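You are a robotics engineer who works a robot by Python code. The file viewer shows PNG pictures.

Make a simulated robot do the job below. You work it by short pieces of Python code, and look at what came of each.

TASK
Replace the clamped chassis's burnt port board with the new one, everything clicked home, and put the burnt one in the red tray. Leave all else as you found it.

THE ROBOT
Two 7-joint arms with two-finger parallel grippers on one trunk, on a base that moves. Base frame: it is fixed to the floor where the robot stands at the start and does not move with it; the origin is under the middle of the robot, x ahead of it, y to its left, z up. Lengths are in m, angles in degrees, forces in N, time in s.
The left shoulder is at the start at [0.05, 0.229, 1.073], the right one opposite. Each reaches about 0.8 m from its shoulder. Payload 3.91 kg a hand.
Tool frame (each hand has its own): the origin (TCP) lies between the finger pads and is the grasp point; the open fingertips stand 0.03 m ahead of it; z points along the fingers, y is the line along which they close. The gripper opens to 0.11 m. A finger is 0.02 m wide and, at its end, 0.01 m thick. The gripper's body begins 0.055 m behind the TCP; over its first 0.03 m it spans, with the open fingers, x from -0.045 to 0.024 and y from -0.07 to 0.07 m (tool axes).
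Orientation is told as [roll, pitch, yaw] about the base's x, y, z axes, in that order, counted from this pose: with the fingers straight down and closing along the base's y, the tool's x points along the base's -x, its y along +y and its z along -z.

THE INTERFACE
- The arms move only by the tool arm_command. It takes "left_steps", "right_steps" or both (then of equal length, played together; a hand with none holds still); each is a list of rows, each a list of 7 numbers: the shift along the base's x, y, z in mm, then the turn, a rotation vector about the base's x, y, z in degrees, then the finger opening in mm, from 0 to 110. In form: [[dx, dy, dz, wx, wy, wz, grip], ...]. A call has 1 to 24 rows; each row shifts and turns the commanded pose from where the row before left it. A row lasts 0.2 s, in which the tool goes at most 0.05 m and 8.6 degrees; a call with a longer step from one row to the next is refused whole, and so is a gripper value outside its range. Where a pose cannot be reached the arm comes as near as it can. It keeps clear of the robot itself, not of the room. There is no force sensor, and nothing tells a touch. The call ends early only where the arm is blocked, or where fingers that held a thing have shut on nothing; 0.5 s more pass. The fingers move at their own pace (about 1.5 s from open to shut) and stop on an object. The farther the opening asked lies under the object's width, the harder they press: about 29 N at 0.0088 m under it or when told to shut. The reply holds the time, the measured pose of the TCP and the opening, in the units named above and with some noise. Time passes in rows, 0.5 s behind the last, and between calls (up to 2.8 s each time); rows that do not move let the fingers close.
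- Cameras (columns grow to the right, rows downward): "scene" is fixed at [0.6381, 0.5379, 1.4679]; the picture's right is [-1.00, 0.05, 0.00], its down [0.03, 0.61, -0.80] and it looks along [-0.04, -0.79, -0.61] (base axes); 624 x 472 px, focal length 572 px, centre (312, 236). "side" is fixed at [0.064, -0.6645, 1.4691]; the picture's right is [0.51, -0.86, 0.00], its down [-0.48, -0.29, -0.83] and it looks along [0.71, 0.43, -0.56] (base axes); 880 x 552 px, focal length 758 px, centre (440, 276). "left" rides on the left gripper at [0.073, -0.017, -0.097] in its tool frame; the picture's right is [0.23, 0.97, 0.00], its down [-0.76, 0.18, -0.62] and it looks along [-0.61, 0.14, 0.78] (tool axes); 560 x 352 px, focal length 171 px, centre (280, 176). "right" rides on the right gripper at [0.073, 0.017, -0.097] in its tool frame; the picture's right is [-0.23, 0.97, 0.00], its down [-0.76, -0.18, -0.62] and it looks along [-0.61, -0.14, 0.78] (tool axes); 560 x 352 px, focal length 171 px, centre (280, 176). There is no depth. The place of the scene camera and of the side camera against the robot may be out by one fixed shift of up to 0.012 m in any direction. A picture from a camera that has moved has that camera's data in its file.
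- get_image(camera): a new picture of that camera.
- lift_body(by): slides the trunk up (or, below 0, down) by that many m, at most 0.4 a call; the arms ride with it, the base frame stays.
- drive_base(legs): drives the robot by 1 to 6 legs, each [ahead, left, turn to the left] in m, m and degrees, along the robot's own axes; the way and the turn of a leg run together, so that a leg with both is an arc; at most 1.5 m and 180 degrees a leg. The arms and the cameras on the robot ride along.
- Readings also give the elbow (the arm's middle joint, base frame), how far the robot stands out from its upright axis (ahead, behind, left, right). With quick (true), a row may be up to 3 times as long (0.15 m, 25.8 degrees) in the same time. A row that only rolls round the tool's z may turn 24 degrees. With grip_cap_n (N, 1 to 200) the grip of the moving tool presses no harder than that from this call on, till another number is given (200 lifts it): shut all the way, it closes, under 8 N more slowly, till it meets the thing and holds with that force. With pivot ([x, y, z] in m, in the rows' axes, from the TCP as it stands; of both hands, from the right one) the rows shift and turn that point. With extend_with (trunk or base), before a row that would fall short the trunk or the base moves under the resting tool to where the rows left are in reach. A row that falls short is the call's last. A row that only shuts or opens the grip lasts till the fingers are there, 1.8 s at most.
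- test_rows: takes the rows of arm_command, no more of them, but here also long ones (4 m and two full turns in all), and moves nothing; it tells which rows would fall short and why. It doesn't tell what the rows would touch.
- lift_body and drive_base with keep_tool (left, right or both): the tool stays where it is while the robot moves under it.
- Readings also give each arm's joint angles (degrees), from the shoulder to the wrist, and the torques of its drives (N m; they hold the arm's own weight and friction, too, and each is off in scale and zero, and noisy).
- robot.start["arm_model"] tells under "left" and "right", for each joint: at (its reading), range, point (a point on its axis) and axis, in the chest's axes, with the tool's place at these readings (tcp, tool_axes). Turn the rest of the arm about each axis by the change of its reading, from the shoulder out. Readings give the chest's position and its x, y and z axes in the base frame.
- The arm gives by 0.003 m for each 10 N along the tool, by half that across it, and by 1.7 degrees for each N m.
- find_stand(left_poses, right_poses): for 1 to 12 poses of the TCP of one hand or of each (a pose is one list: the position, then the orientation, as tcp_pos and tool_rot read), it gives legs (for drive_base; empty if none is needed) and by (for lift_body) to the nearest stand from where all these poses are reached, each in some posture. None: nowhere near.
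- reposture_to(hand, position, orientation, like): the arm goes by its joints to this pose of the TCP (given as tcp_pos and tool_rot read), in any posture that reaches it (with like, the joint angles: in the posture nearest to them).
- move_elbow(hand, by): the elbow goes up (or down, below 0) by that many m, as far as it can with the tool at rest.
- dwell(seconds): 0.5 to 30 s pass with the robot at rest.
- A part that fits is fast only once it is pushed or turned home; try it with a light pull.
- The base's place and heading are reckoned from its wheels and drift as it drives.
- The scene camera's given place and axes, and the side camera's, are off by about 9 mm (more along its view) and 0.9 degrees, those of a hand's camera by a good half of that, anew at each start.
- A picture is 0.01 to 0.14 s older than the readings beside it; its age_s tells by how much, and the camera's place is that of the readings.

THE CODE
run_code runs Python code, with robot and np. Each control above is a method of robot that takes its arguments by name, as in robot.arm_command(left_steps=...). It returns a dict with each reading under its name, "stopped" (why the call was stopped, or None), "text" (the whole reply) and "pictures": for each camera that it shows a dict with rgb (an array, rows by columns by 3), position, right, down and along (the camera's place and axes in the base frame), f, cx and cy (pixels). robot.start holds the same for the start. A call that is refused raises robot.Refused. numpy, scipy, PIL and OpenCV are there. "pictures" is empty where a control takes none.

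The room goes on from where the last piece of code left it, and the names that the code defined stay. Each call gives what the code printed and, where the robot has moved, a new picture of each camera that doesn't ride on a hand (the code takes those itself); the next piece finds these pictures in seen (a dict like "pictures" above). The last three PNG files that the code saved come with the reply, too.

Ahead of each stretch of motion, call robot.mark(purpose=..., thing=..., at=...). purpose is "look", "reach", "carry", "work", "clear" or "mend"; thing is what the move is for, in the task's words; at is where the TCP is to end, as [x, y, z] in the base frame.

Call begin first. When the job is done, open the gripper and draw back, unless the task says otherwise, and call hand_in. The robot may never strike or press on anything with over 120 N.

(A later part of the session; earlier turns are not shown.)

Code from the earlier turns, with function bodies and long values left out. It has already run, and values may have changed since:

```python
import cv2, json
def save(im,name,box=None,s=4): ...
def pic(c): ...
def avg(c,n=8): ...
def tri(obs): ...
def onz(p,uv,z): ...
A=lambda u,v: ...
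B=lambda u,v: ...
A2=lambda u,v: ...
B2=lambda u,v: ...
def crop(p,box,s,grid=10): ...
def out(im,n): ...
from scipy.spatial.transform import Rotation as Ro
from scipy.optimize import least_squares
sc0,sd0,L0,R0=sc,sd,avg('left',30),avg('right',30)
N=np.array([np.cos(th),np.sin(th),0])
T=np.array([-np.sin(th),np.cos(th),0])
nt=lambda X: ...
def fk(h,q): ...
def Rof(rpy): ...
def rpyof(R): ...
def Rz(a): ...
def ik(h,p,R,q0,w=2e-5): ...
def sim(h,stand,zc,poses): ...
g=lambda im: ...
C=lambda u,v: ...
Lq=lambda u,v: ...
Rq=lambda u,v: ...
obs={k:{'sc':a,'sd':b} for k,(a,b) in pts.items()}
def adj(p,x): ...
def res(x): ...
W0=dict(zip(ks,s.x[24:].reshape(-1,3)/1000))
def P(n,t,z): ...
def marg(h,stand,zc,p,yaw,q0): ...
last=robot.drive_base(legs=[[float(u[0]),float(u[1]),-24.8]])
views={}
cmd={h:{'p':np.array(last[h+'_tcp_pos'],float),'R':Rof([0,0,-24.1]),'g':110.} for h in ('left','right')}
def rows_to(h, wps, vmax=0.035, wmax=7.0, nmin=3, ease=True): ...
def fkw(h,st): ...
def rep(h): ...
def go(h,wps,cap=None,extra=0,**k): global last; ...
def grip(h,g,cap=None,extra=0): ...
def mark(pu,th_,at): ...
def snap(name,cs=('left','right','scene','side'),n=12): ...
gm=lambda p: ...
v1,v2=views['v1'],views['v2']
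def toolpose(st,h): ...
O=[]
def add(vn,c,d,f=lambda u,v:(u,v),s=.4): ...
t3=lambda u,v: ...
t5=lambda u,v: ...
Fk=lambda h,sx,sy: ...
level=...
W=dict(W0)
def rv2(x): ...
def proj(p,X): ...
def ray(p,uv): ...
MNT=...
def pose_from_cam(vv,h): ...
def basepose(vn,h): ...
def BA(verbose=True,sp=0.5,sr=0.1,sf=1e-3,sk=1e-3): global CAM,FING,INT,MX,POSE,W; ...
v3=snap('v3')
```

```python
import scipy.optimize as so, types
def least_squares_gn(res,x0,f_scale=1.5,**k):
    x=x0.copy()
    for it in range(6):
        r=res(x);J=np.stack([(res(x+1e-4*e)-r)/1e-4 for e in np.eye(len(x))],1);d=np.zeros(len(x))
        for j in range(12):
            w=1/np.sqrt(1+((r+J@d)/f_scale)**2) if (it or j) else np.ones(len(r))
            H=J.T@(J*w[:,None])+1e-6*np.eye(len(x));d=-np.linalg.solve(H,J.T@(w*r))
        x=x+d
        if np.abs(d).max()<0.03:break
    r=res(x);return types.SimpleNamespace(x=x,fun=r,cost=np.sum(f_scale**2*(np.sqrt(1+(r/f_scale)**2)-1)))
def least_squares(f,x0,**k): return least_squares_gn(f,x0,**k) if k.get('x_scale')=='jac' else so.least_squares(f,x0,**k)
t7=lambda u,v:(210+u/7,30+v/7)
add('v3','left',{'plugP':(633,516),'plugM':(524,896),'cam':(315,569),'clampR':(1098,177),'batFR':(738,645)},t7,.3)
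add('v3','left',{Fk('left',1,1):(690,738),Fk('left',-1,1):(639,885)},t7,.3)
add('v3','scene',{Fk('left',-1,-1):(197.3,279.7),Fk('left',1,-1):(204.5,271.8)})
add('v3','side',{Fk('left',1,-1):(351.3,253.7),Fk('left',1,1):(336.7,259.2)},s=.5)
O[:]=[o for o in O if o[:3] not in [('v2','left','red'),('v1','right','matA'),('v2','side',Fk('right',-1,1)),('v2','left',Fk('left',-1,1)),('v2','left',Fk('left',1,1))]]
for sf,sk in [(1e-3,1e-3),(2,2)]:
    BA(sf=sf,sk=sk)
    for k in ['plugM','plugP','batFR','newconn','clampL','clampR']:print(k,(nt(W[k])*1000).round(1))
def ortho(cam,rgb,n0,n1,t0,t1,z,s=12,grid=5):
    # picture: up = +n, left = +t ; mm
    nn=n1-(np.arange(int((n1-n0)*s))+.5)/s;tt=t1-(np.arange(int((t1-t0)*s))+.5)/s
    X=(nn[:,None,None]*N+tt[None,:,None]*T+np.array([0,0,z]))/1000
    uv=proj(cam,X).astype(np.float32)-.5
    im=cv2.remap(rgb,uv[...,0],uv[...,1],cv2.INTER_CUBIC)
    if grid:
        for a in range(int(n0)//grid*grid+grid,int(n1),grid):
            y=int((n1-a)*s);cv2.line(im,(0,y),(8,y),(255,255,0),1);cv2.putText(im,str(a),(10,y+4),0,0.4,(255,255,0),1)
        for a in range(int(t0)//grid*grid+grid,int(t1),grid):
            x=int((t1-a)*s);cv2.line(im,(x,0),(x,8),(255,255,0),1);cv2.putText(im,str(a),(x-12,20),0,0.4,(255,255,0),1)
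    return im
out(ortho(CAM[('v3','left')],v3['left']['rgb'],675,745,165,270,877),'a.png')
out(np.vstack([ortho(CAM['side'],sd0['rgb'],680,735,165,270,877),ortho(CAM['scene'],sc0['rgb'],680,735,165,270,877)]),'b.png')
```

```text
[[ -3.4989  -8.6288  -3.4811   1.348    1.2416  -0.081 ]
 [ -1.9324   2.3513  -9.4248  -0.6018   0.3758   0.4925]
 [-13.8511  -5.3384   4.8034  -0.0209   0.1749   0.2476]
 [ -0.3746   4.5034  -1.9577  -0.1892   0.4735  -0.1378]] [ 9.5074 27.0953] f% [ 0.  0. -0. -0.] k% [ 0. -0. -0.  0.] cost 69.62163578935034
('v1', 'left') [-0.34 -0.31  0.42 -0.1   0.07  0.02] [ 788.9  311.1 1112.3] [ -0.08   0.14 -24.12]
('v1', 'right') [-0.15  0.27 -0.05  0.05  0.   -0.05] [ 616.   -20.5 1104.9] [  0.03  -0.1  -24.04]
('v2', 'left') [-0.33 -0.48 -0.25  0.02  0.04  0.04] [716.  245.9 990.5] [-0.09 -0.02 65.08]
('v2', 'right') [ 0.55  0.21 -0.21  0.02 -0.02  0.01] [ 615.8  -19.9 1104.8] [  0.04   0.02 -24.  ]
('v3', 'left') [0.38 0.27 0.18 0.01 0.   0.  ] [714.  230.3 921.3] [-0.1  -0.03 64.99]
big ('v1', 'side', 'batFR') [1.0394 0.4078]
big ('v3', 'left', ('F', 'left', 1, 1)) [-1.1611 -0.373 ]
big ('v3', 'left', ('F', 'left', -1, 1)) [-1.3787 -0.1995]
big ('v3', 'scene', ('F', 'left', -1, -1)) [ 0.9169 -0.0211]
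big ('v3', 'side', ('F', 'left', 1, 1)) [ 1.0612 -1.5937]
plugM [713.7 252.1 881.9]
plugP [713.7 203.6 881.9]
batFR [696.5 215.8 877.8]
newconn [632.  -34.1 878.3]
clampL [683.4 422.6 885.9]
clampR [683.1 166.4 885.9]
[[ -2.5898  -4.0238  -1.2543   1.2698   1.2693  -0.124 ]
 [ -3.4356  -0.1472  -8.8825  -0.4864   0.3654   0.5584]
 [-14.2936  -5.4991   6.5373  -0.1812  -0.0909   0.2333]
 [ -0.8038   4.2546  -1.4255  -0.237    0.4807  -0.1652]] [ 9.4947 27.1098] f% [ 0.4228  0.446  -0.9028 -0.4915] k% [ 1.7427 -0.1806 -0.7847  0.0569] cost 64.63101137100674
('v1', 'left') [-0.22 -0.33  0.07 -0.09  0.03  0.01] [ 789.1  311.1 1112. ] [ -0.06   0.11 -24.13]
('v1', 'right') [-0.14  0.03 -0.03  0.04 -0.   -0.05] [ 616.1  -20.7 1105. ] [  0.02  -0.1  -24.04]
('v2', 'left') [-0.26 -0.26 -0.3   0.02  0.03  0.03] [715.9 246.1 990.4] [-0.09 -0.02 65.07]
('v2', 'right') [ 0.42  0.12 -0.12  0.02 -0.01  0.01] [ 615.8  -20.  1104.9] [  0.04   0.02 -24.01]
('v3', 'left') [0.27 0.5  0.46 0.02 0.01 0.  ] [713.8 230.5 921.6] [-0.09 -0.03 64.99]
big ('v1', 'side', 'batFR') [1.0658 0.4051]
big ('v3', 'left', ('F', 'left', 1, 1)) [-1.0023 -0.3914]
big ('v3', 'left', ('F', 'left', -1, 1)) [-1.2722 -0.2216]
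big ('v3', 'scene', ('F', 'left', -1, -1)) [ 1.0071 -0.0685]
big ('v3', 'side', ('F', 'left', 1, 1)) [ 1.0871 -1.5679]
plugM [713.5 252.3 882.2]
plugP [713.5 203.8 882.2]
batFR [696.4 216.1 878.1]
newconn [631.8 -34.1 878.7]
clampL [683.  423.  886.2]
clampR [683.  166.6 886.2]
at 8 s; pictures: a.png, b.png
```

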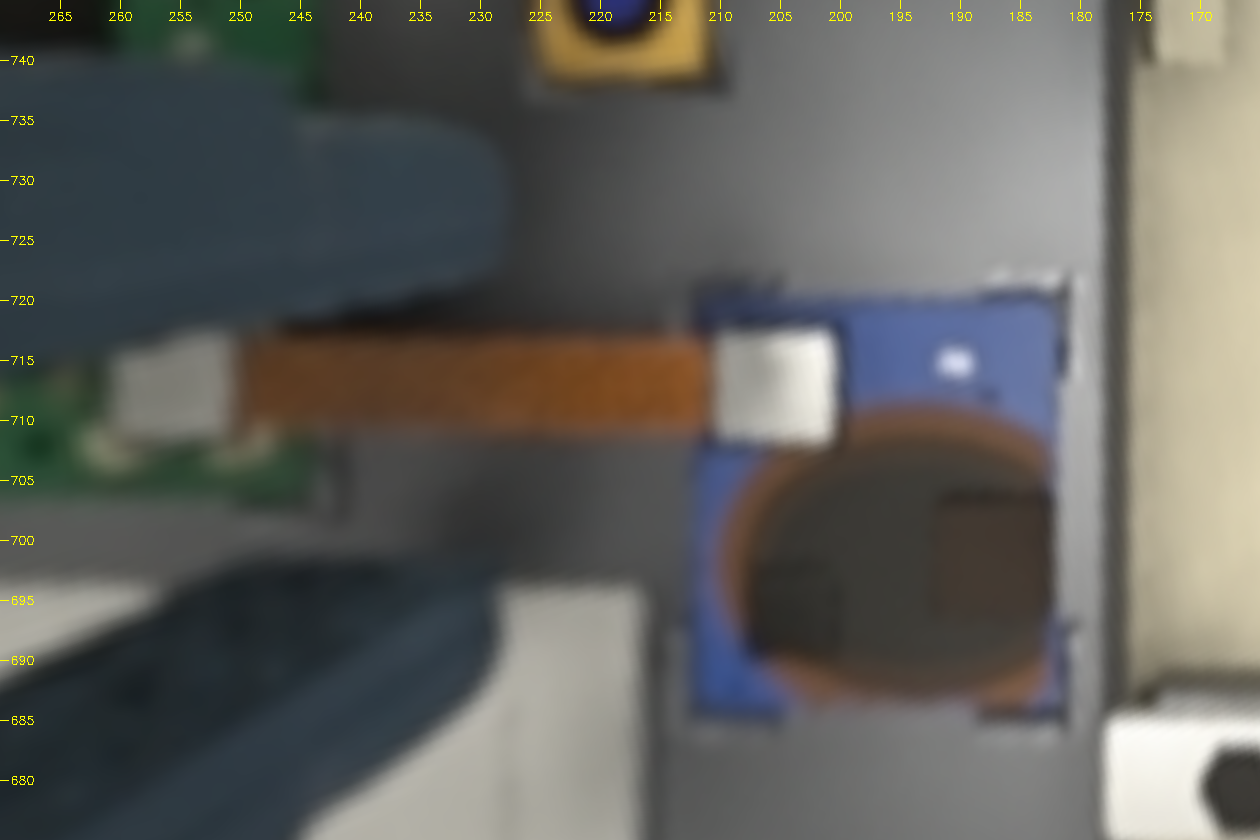

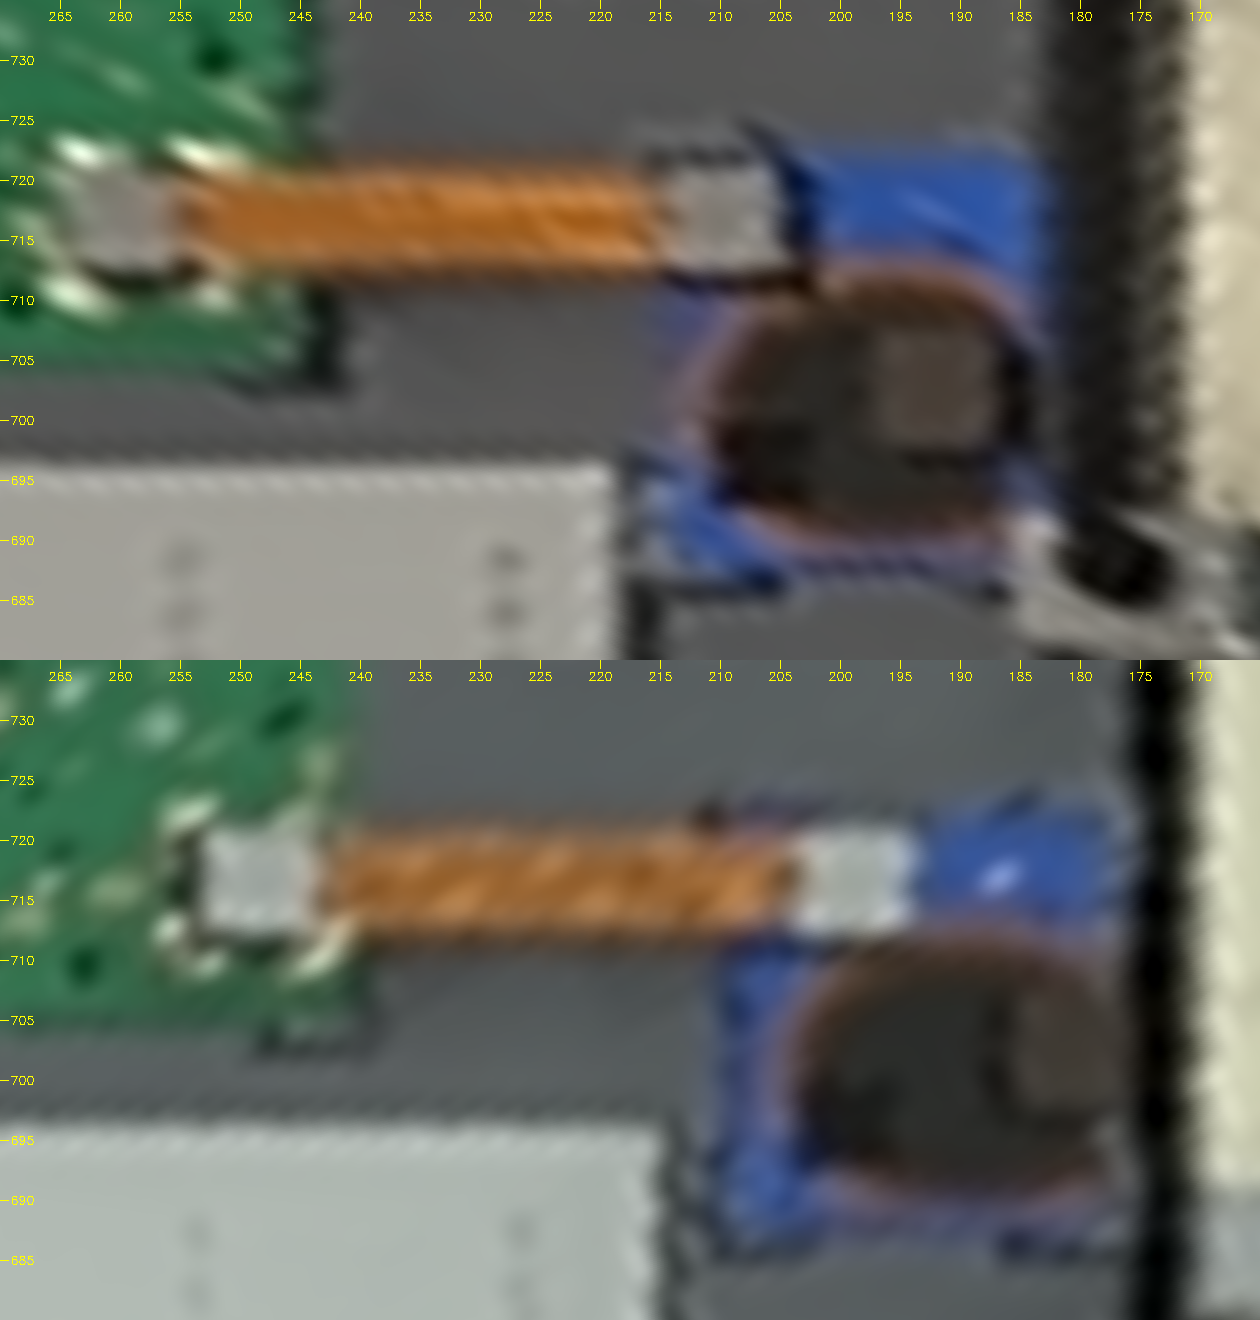

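```python
def BA(verbose=True,sp=0.5,sr=0.1,sf=1e-3,sk=1e-3):
    global W,CAM,POSE,FING,MX,INT
    wk=sorted({o[2] for o in O if isinstance(o[2],str)})
    pk=sorted({(o[0],o[1]) for o in O if o[1] in MNT}|{(o[0],o[2][1]) for o in O if not isinstance(o[2],str)})
    ci={'scene':0,'side':6,'left':12,'right':18};pi={k:36+6*i for i,k in enumerate(pk)};w0=36+6*len(pk);wi={k:w0+3*i for i,k in enumerate(wk)}
    base={k:basepose(*k) for k in pk};f0={'scene':sc0['f'],'side':sd0['f'],'left':170.9,'right':170.9}
    def unpack(x):
        pose={k:(base[k][0]+x[i:i+3]/1000,rv2(x[i+3:i+6])@base[k][1]) for k,i in pi.items()}
        it={c:{'f':f0[c]*(1+x[26+i//6]/100),'k1':x[30+i//6]/100} for c,i in ci.items()}
        cam={'scene':{**adj(sc0,x[0:6]),**it['scene']},'side':{**adj(sd0,x[6:12]),**it['side']}}
        mx={h:(MNT[h][0]+x[ci[h]:ci[h]+3]/1000,rv2(x[ci[h]+3:ci[h]+6])@MNT[h][1]) for h in MNT}
        for k,(p,R) in pose.items():
            Rc=R@mx[k[1]][1];cam[k]={'position':p+R@mx[k[1]][0],'right':Rc[:,0],'down':Rc[:,1],'along':Rc[:,2],'cx':280.,'cy':176.,**it[k[1]]}
        return pose,cam,mx,it
    def res(x):
        pose,cam,mx,it=unpack(x);r=[]
        for vn,c,k,uv,s_ in O:
            cm=cam[c] if c in('scene','side') else cam[(vn,c)]
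            if isinstance(k,str):X=x[wi[k]:wi[k]+3]/1000
            else:
                p,R=pose[(vn,k[1])];g=views[vn]['st'][k[1]+'_gripper_width'];g=g+(x[34]+x[35]*g/.11)/1000
                X=p+R@np.array([k[2]*(10+x[24])/1000,k[3]*g/2,(30+x[25])/1000])
            r.append((proj(cm,X)-uv)/s_)
        r.append([(x[wi[a]+2]-x[wi[b]+2])/0.2 for a,b in level])
        r.append(x[:w0]/np.array(([7]*3+[.8]*3)*2+([6]*3+[.5]*3)*2+[1,.01]+[sf]*4+[sk]*4+[3,2]+([sp]*3+[sr]*3)*len(pk)))
        return np.concatenate(r)
    s=least_squares(res,np.r_[np.zeros(w0),np.concatenate([W[k] for k in wk])*1000],f_scale=1.5,x_scale='jac')
    x=s.x;W.update({k:x[i:i+3]/1000 for k,i in wi.items()});POSE,CAM,MX,INT=unpack(x);FING=np.r_[x[24:26]+[10,30],x[34:36]]
    if verbose:
        print(x[:24].reshape(4,6),FING,'f%',x[26:30],'k%',x[30:34],'cost',s.cost)
        for k,i in pi.items():print(k,x[i:i+6].round(2),(nt(POSE[k][0])*1000).round(1),rpyof(POSE[k][1]).round(2),'cmd',(nt(views[k[0]]['cmd'][k[1]]['p'])*1000).round(1))
        for o,e in zip(O,s.fun[:2*len(O)].reshape(-1,2)):
            if np.abs(e).max()>2.2:print('big',o[:3],e*o[4])
for sf,sk in [(1,1),(1e-3,1e-3)]:
    BA(sf=sf,sk=sk)
    for k in ['plugM','plugP','batFR','newconn','clampL','clampR']:print(k,(nt(W[k])*1000).round(1))
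out(np.vstack([ortho(CAM[('v3','left')],v3['left']['rgb'],700,727,190,270,W['plugP'][2]*1000),ortho(CAM[('v2','left')],v2['left']['rgb'],700,727,190,270,W['plugP'][2]*1000),ortho(CAM['side'],sd0['rgb'],700,727,190,270,W['plugP'][2]*1000),ortho(CAM['scene'],sc0['rgb'],700,727,190,270,W['plugP'][2]*1000)]),'a.png')
```

```text
[[ -0.4863  -4.8413  -3.1663   1.3298   1.3603  -0.244 ]
 [ -4.7631   0.3183 -10.047   -0.4822   0.4402   0.4074]
 [-12.0246  -5.2465   5.6867   0.0806  -0.1307   0.38  ]
 [  1.106    5.3518  -1.6271  -0.0845   0.4699  -0.0363]] [ 9.6731 30.      2.7409 -0.4449] f% [0.2203 0.1755 0.1719 0.0743] k% [ 0.8542 -0.0892 -0.2498  0.0093] cost 44.522925295126996
('v1', 'left') [-0.02 -0.04  0.24 -0.02  0.01  0.01] [ 789.1  311.5 1112.2] [  0.01   0.12 -24.13] cmd [ 788.8  310.9 1112.3]
('v1', 'right') [-0.24 -0.17 -0.13  0.04 -0.   -0.08] [ 616.1  -20.9 1104.9] [  0.02  -0.1  -24.07] cmd [ 615.5  -20.4 1104.5]
('v2', 'left') [-0.56 -0.15 -0.28 -0.   -0.    0.01] [715.6 246.1 990.4] [-0.13 -0.02 65.05] cmd [715. 245. 990.]
('v2', 'right') [ 0.44 -0.13  0.1   0.01 -0.01 -0.01] [ 615.9  -20.3 1105.1] [  0.02   0.01 -24.02] cmd [ 615.5  -20.4 1104.5]
('v3', 'left') [ 0.39  0.66  0.11  0.03 -0.01 -0.  ] [713.8 230.7 921.3] [-0.11 -0.05 64.99] cmd [713.5 229.  922. ]
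big ('v1', 'side', 'batFR') [0.949  0.4129]
plugM [713.7 252.4 879.6]
plugP [713.5 203.3 879.6]
batFR [696.3 215.7 875.6]
newconn [631.3 -34.7 876. ]
clampL [683.6 423.4 883.8]
clampR [682.6 165.7 883.8]
[[ -0.4076  -6.6954  -4.5904   1.3354   1.3693  -0.2541]
 [ -4.4922   1.0005 -10.1097  -0.5129   0.4438   0.3816]
 [-12.1142  -5.235    5.6604   0.0878  -0.1068   0.3816]
 [  1.0932   5.4448  -1.6251  -0.0579   0.4683  -0.0216]] [ 9.6775 30.      2.7343 -0.3365] f% [0. 0. 0. 0.] k% [ 0. -0. -0. -0.] cost 45.28501473991747
('v1', 'left') [-0.01 -0.04  0.31 -0.02  0.01  0.01] [ 789.1  311.5 1112.2] [  0.01   0.12 -24.13] cmd [ 788.8  310.9 1112.3]
('v1', 'right') [-0.23 -0.19 -0.15  0.04 -0.   -0.09] [ 616.1  -20.9 1104.8] [  0.02  -0.1  -24.07] cmd [ 615.5  -20.4 1104.5]
('v2', 'left') [-0.57 -0.14 -0.28 -0.   -0.    0.02] [715.6 246.1 990.4] [-0.13 -0.02 65.06] cmd [715. 245. 990.]
('v2', 'right') [ 0.44 -0.1   0.12  0.01 -0.01 -0.  ] [ 615.9  -20.2 1105.1] [  0.02   0.01 -24.02] cmd [ 615.5  -20.4 1104.5]
('v3', 'left') [ 0.38  0.64  0.07  0.03 -0.01 -0.  ] [713.8 230.7 921.2] [-0.1  -0.05 64.99] cmd [713.5 229.  922. ]
big ('v1', 'side', 'batFR') [0.945 0.408]
plugM [713.7 252.3 879.5]
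plugP [713.5 203.3 879.6]
batFR [696.3 215.7 875.5]
newconn [631.3 -34.8 875.8]
clampL [683.7 423.4 883.7]
clampR [682.6 165.8 883.7]
at 8 s; pictures: a.png
```

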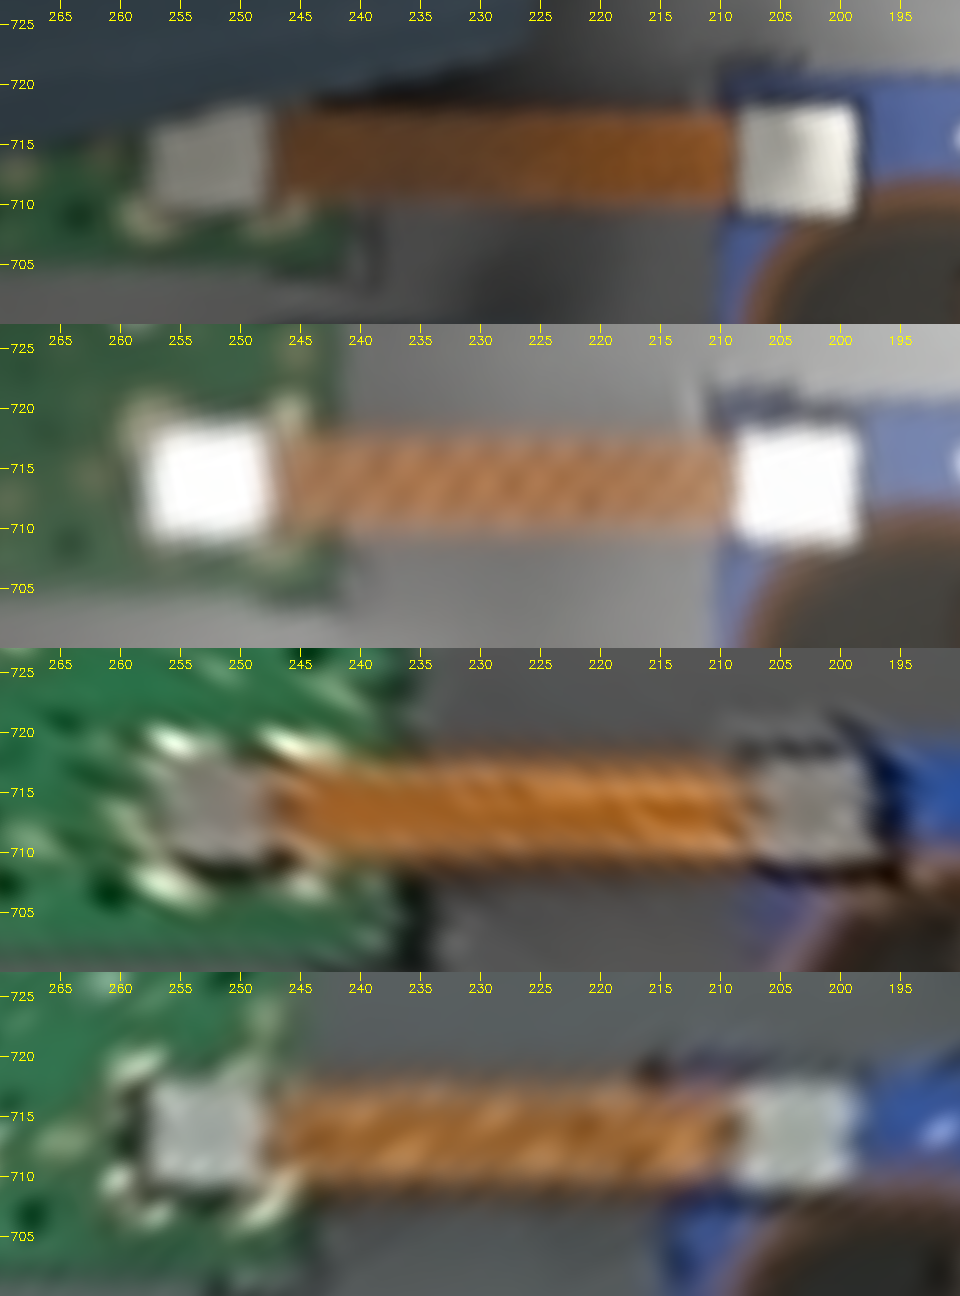

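```python
tg=P(0.7133,0.2263,0.9068)
mark('reach','flex cable on the burnt port board',tg)
go('left',[(tg,None,14)],vmax=0.008)
v4=snap('v4')
def fingers(h,pose,g):
    p,R=pose;g=g+0.0026
    return np.array([p+R@np.array([sx*.0097,sy*g/2,.03]) for sx in(1,-1) for sy in(1,-1)])
def camof(h,pose):
    p,R=pose;Rc=R@MX[h][1];return {'position':p+R@MX[h][0],'right':Rc[:,0],'down':Rc[:,1],'along':Rc[:,2],'cx':280.,'cy':176.,'f':170.9}
out(crop(v4['left'],(235,55,385,185),8,10),'a.png')
out(np.hstack([crop(gm(v4['scene']),(180,240,250,310),10),crop(gm(v4['side']),(310,220,380,290),10)]),'b.png')
```

```text
left cmd [713.3 226.3 906.8] read [714.4 226.5 907.6] [-0.2, -0.1, 65.2] w 0.0139 fk [ 401.8  -42.8 -167.3] [-0.19  0.04 89.25] 
  q [107.7, 6.6, -105.4, 94.2, -73.1, 76.0, -7.6] tq [12.05, 2.08, 6.27, -1.89, 0.12, -0.29, 0.19] chest [0.3939, 0.11, 1.0749] [-0.293, 0.21] stopped None
at 9 s; pictures: scene, side, a.png, b.png
```

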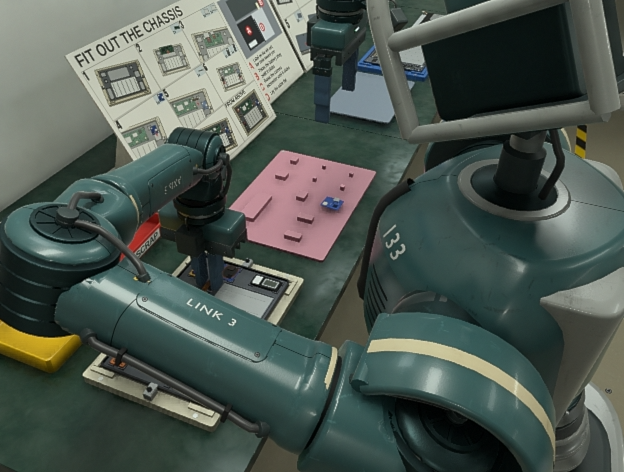

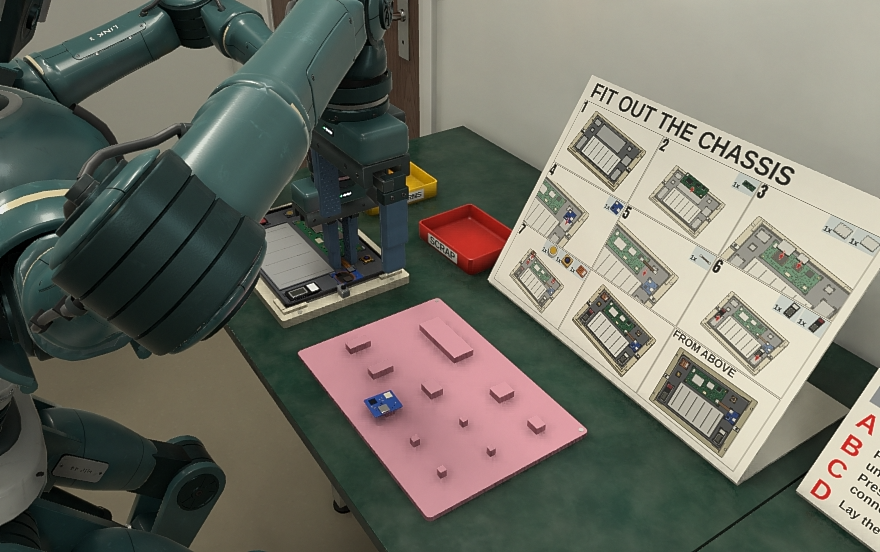

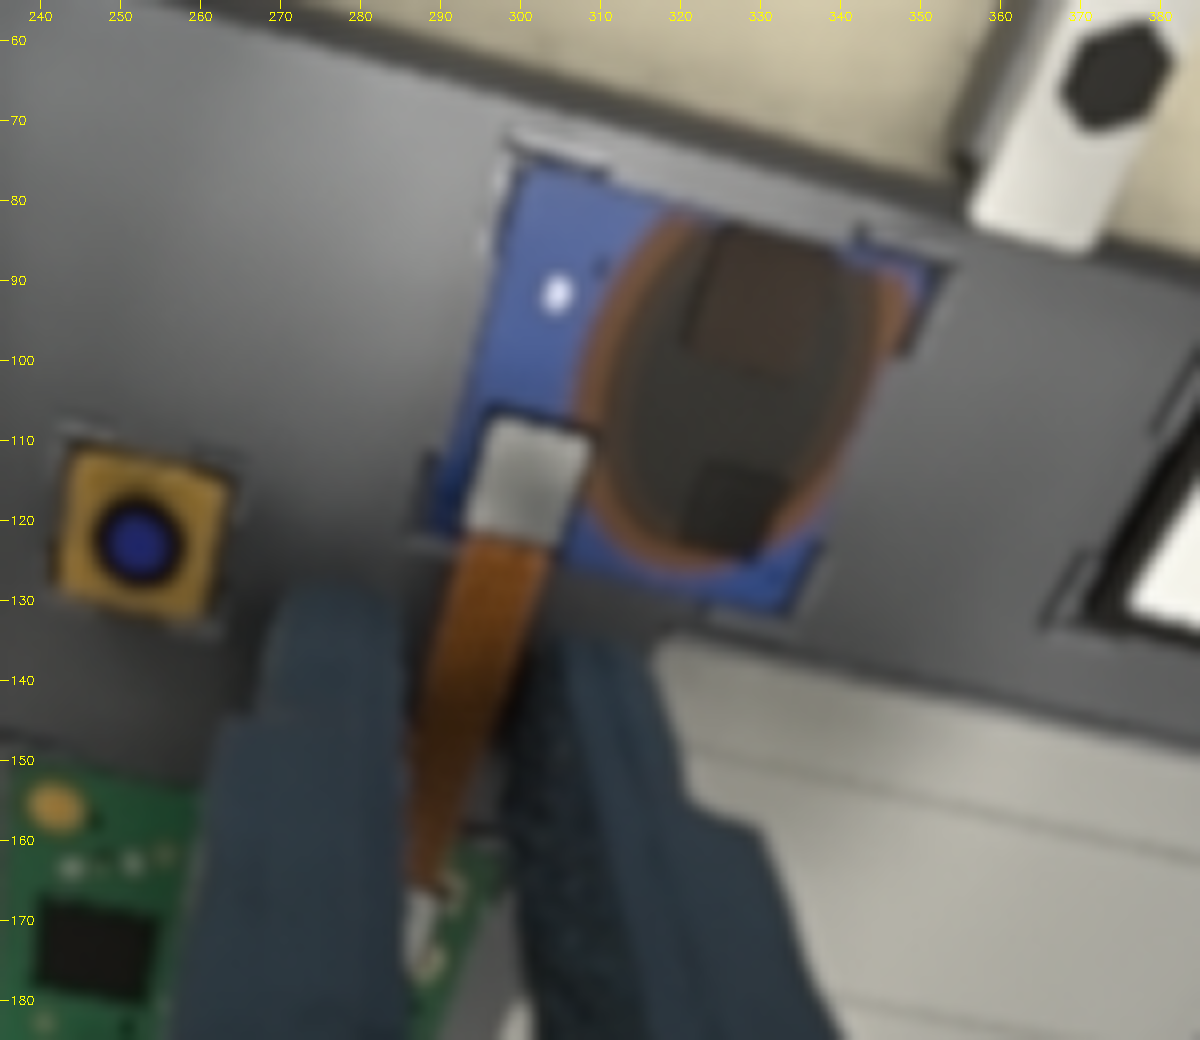

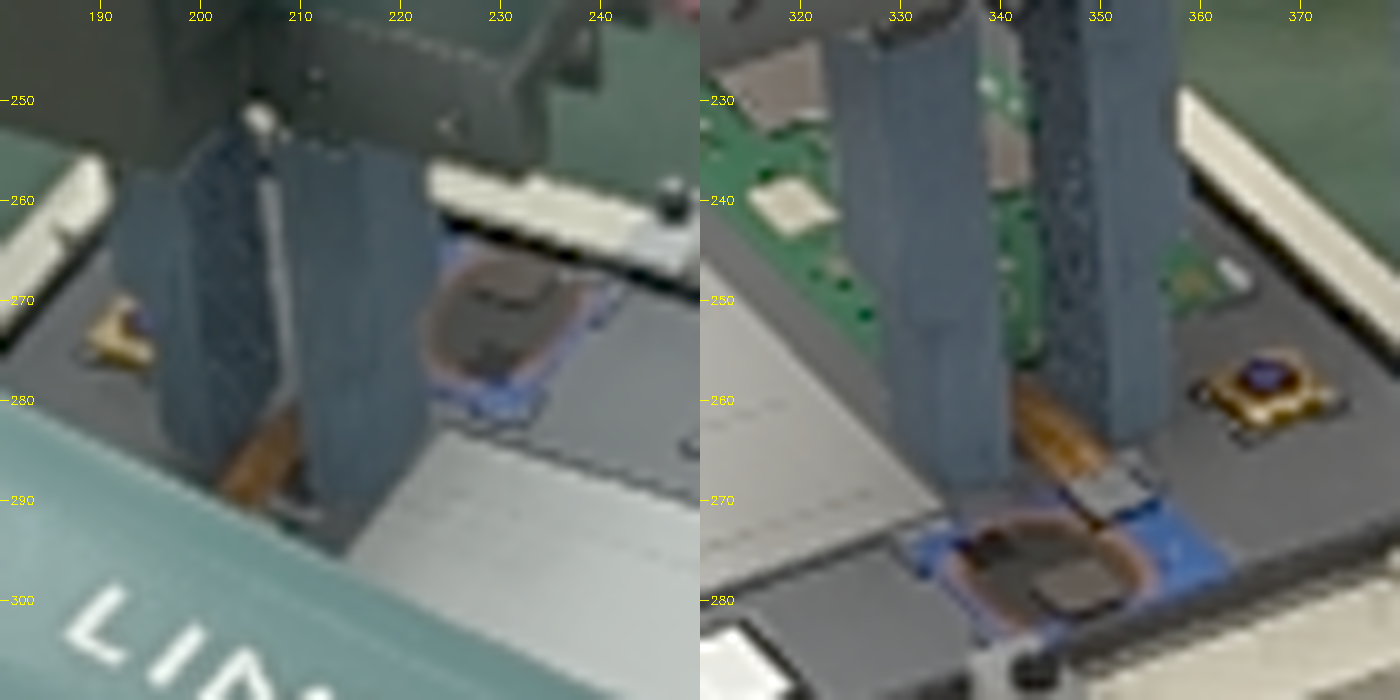

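```python
t8=lambda u,v:(235+u/8,55+v/8)
add('v4','left',{'plugP':(529,483),'cam':(138,543),'clampR':(1116,77),'batFR':(661,638),'chip':(95,952),'hole':(56,806),'dot':(557,294)},t8,.3)
add('v3','left',{'hole':(246,796),'dot':(655,362)},t7,.3)
add('v2','left',{'hole':(689,518),'dot':(915,253)},t5,.3)
add('v1','scene',{'dot':(185+511/14,250+244/14)})
W['hole']=onz(CAM[('v3','left')],t7(246,796),.877);W['dot']=onz(CAM[('v3','left')],t7(655,362),.877)
add('v4','scene',{Fk('left',1,-1):(208.3,279.6)},s=.5)
add('v4','side',{Fk('left',1,-1):(351,265.3),Fk('left',1,1):(341,268.4)},s=.5)
BA()
for k in ['plugM','plugP','batFR','hole','dot','chip']:print(k,(nt(W[k])*1000).round(1))
```

```text
[[  0.013   -7.8563  -5.9278   1.282    1.3624  -0.2942]
 [ -3.7134   1.9461 -10.8765  -0.5127   0.4226   0.3647]
 [-12.0991  -5.1212   5.5256   0.146   -0.0969   0.401 ]
 [  1.2153   5.5134  -1.6575  -0.0464   0.4313  -0.0054]] [ 9.6825 30.      2.5881 -0.1011] f% [0. 0. 0. 0.] k% [ 0. -0. -0. -0.] cost 54.3465398637276
('v1', 'left') [-0.05 -0.19  0.28 -0.05  0.02  0.01] [ 789.2  311.3 1112.2] [ -0.02   0.12 -24.13] cmd [ 788.8  310.9 1112.3]
('v1', 'right') [-0.18 -0.23 -0.16  0.04 -0.   -0.09] [ 616.2  -20.9 1104.8] [  0.02  -0.11 -24.08] cmd [ 615.5  -20.4 1104.5]
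('v2', 'left') [-0.8  -0.36 -0.01 -0.01  0.01  0.02] [715.5 245.8 990.7] [-0.13 -0.01 65.06] cmd [715. 245. 990.]
('v2', 'right') [ 0.5  -0.13  0.18  0.01 -0.01 -0.01] [ 615.9  -20.2 1105.1] [  0.02   0.01 -24.02] cmd [ 615.5  -20.4 1104.5]
('v3', 'left') [ 0.2   0.33  0.4   0.03 -0.01  0.  ] [713.8 230.3 921.6] [-0.1  -0.04 64.99] cmd [713.5 229.  922. ]
('v4', 'left') [ 0.19  0.86 -0.84  0.01 -0.01 -0.01] [713.9 226.9 906.5] [-0.18 -0.11 65.12] cmd [713.3 226.3 906.8]
big ('v4', 'scene', ('F', 'left', 1, -1)) [-0.1802 -1.1467]
plugM [713.7 251.9 880.1]
plugP [713.5 202.9 880.1]
batFR [696.2 215.4 876.2]
hole [750.9 247.3 876.3]
dot [715.2 188.7 877.6]
chip [744.8 264.5 878.1]
at 9 s; pictures: none, as the robot has not moved
```

```python
grip('left',0,cap=15,extra=2)
v5=snap('v5')
flex_home=dict(cmd['left'])
out(crop(v5['left'],(235,55,385,185),8,10),'a.png')
out(np.hstack([crop(gm(v5['scene']),(180,240,250,310),10),crop(gm(v5['side']),(310,220,380,290),10)]),'b.png')
```

```text
left cmd [713.3 226.3 906.8] read [714.2 226.4 907.7] [-0.2, -0.1, 65.2] w 0.0059 fk [ 401.2  -42.5 -167.5] [-0.15 -0.09 89.16] 
  q [107.7, 6.6, -105.4, 94.3, -73.1, 76.1, -7.6] tq [11.44, 2.5, 6.34, -2.2, 0.02, -0.23, 0.19] chest [0.394, 0.1101, 1.0749] [-0.293, 0.21] stopped None
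at 10 s; pictures: scene, side, a.png, b.png
```

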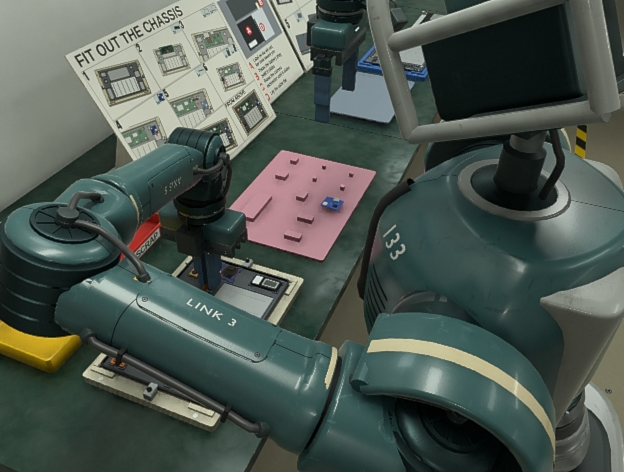

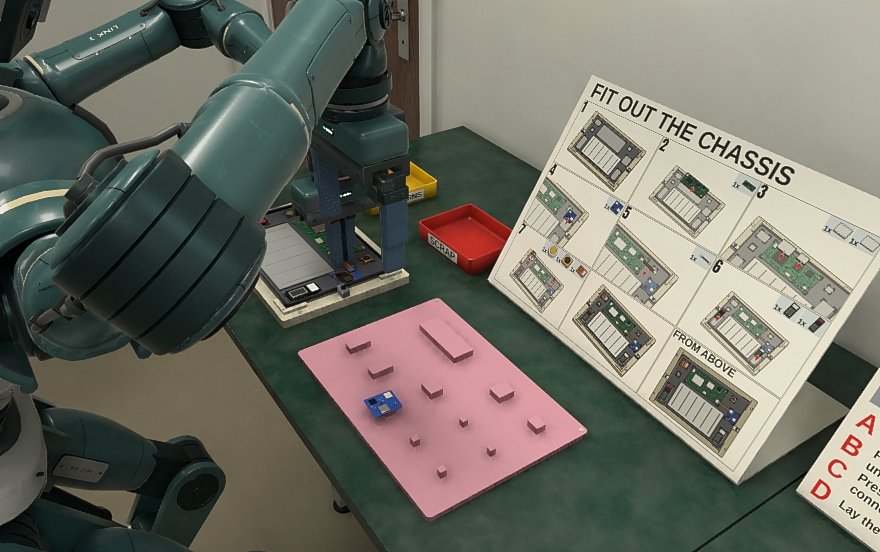

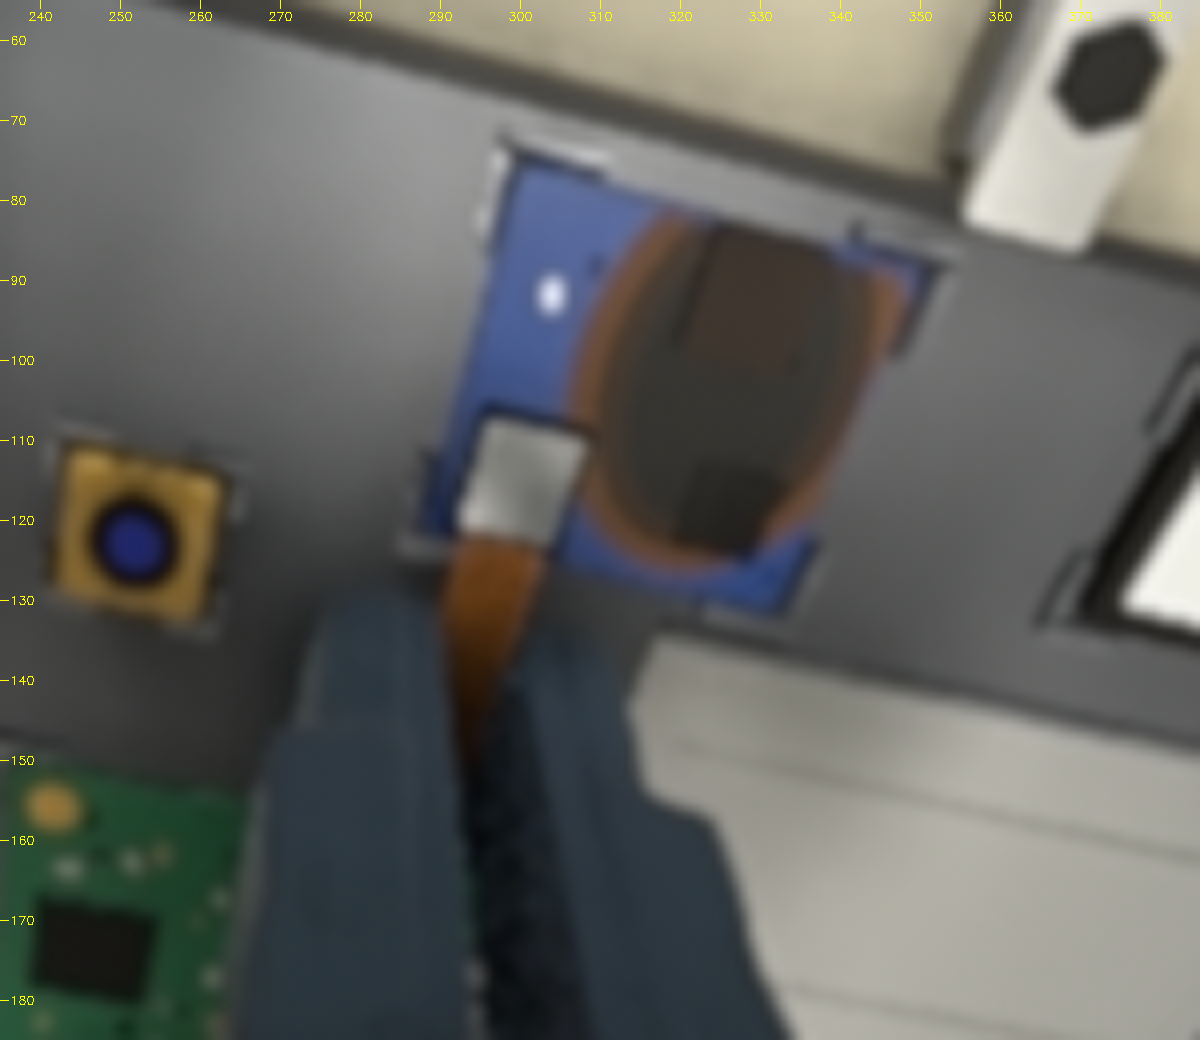

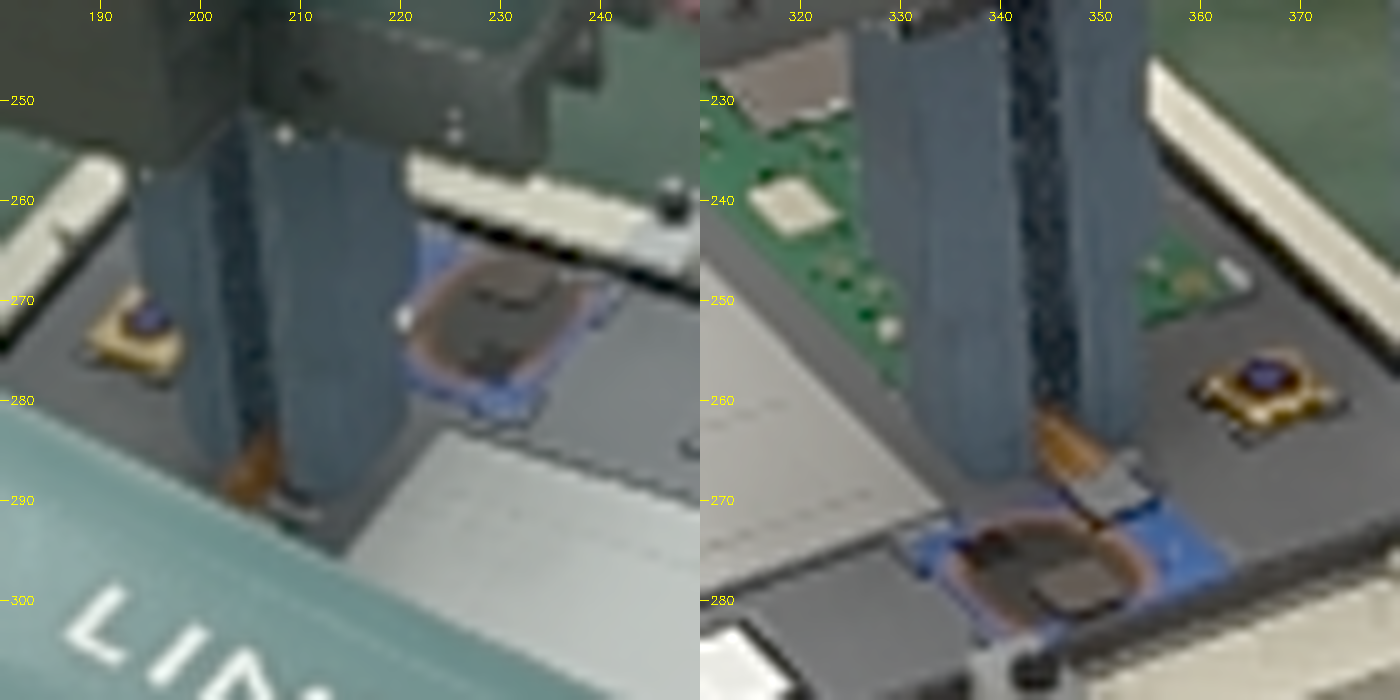

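```python
tg=P(0.7130,0.2263,0.9208)
mark('work','flex cable on the burnt port board',tg)
go('left',[(tg,None,0)],vmax=0.0025)
v6=snap('v6')
out(crop(v6['left'],(235,55,385,185),8,10),'a.png')
out(np.hstack([crop(gm(v6['scene']),(180,240,250,310),10),crop(gm(v6['side']),(310,220,380,290),10)]),'b.png')
```

```text
left cmd [713.  226.3 920.8] read [713.3 227.8 920.4] [-0.2, -0.1, 65.2] w 0.0059 fk [ 401.1  -42.6 -153.3] [-0.3   0.   89.12] 
  q [108.9, 6.9, -104.2, 94.2, -72.0, 77.4, -7.9] tq [11.86, 2.52, 6.14, -2.27, 0.04, -0.26, 0.17] chest [0.394, 0.1101, 1.0749] [-0.293, 0.21] stopped None
at 12 s; pictures: scene, side, a.png, b.png
```

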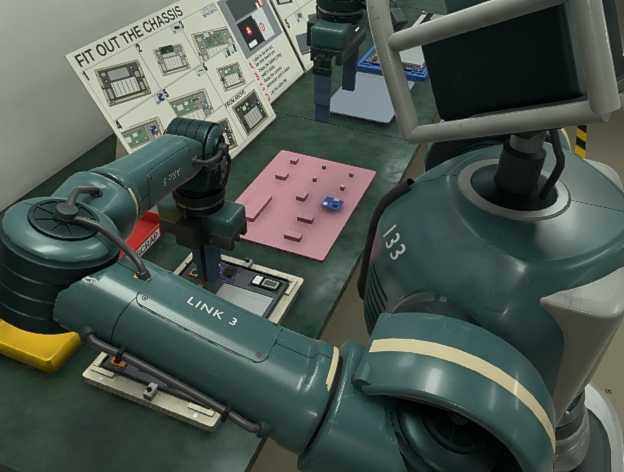

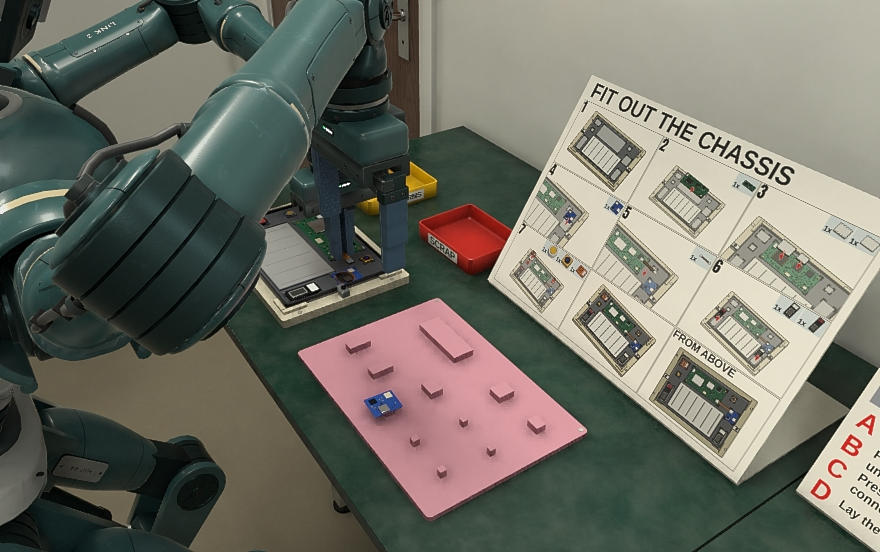

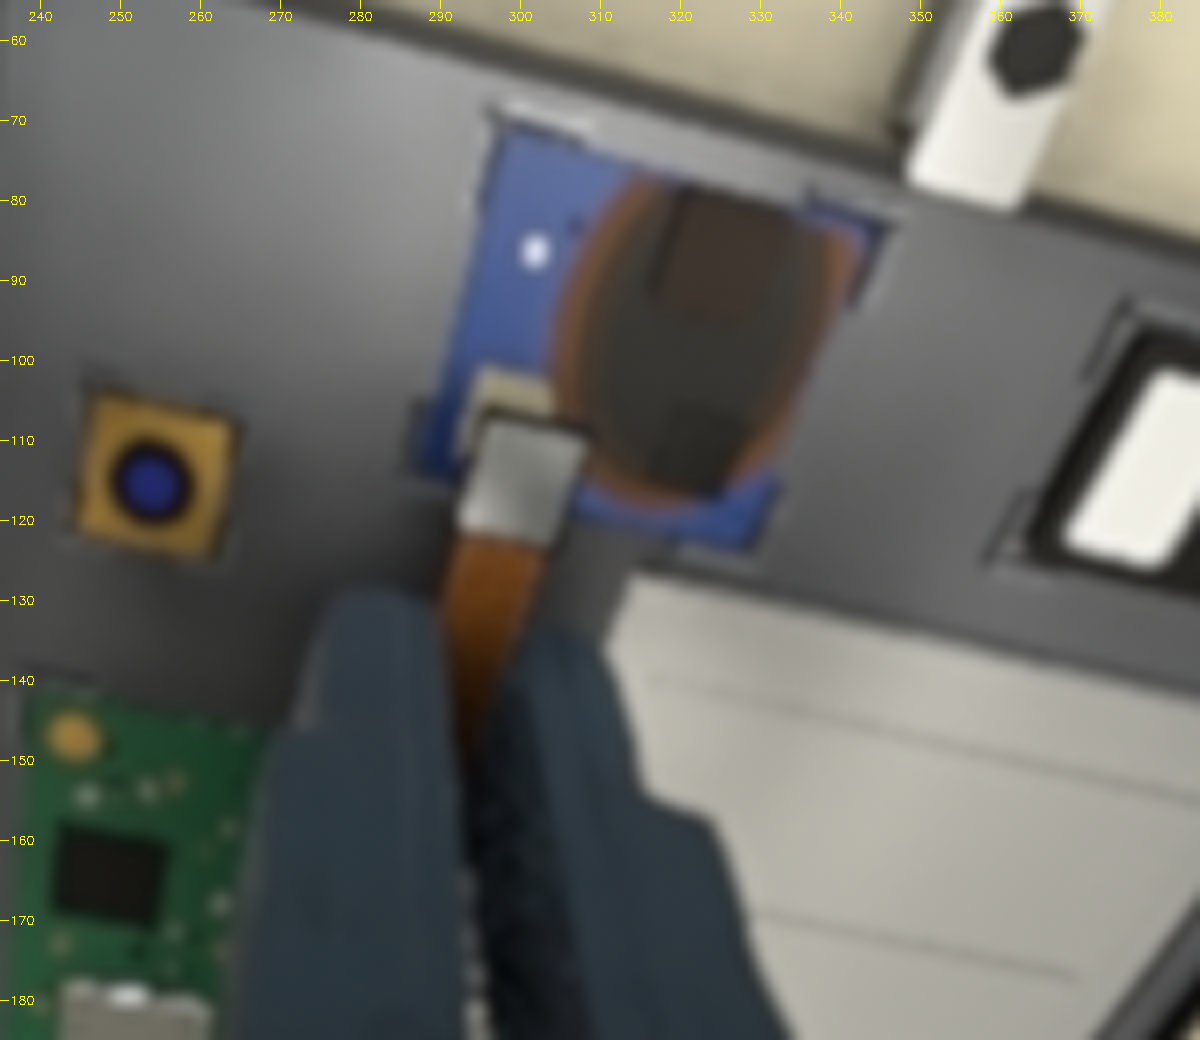

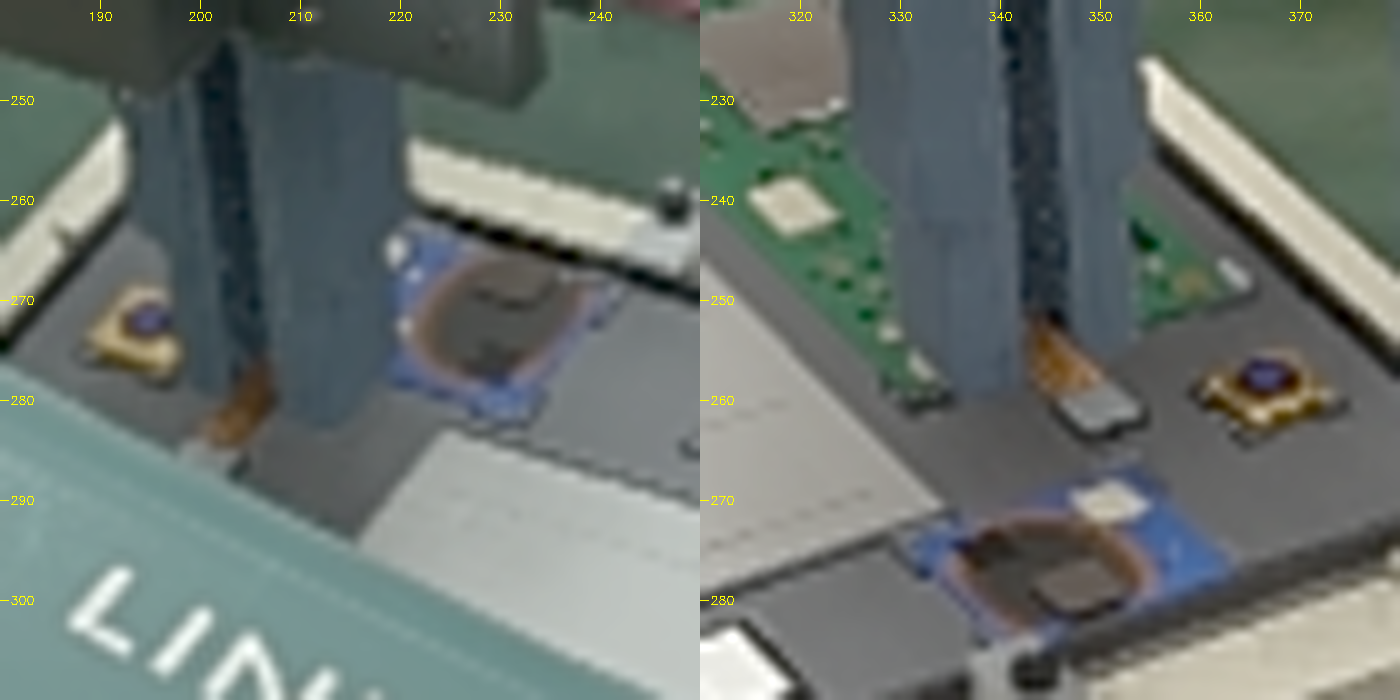

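```python
park=P(0.725,0.455,0.975)
mark('carry','flex cable, held aside',park)
go('left',[(P(0.714,0.245,0.955),None,0),(P(0.716,0.29,0.972),None,0),(park,None,0)],vmax=0.03)
v7=snap('v7')
rows,_=rows_to('right',[(P(0.703,0.185,1.0),Rof([0,0,-115]),50)])
print(robot.test_rows(right_steps=rows)['text'])
Rb=np.array(last['chest axes']).T;cp=np.array(last['chest position'])
q=np.array([110,15,-95,90,-70,85,-10.])
for nm,p in [('hover',P(0.703,0.185,1.0)),('old',P(0.703,0.195,0.905)),('tray',P(0.9,0.19,0.9)),('new',P(0.622,-0.043,0.905))]:
    q,e=ik('right',Rb.T@(p-cp),Rb.T@Rof([0,0,-115]),q);print(nm,q.round(0),e,nt(Rb@fk('right',q)[2][3]+cp))
out(np.hstack([crop(v7['scene'],(190,250,255,305),12),crop(v7['side'],(315,240,380,295),12)]),'b.png')
```

```text
left cmd [725. 455. 975.] read [725.4 455.3 976.1] [-0.2, -0.1, 65.2] w 0.0059 fk [416.2 185.  -97.1] [-0.31 -0.06 89.14] 
  q [116.8, 46.3, -105.4, 110.8, -71.7, 87.7, -29.2] tq [10.57, -0.38, 6.04, -2.39, 0.01, -0.18, 0.28] chest [0.394, 0.1085, 1.0714] [-0.293, 0.21] stopped None
right hand would fall short: row 14, 15 (row 14: joint 1, 2 at its end (1 is at the shoulder); short by 0.007 m and 2.0 degrees; another posture of the arm reaches the last pose; with extend_with the robot looks for a place from which the rows are in reach)
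hover [114.  31. -95. 109. -68.  90. -12.] 3.323463515988021e-06 [ 0.6204 -0.1039  1.1808]
old [ 105.   29. -102.  112.  -80.   81.   -8.] 2.732378389886287e-06 [ 0.6388 -0.0954  1.1388]
tray [  97.   12. -101.   56.  -78.   86.  -46.] 2.204657457989297e-05 [ 0.6713 -0.0044  1.1074]
new [103.  83. -98. 135. -85.  92. -37.] 2.9067660733707674e-05 [ 0.4246 -0.2693  1.0812]
at 15 s; pictures: scene, side, b.png
```

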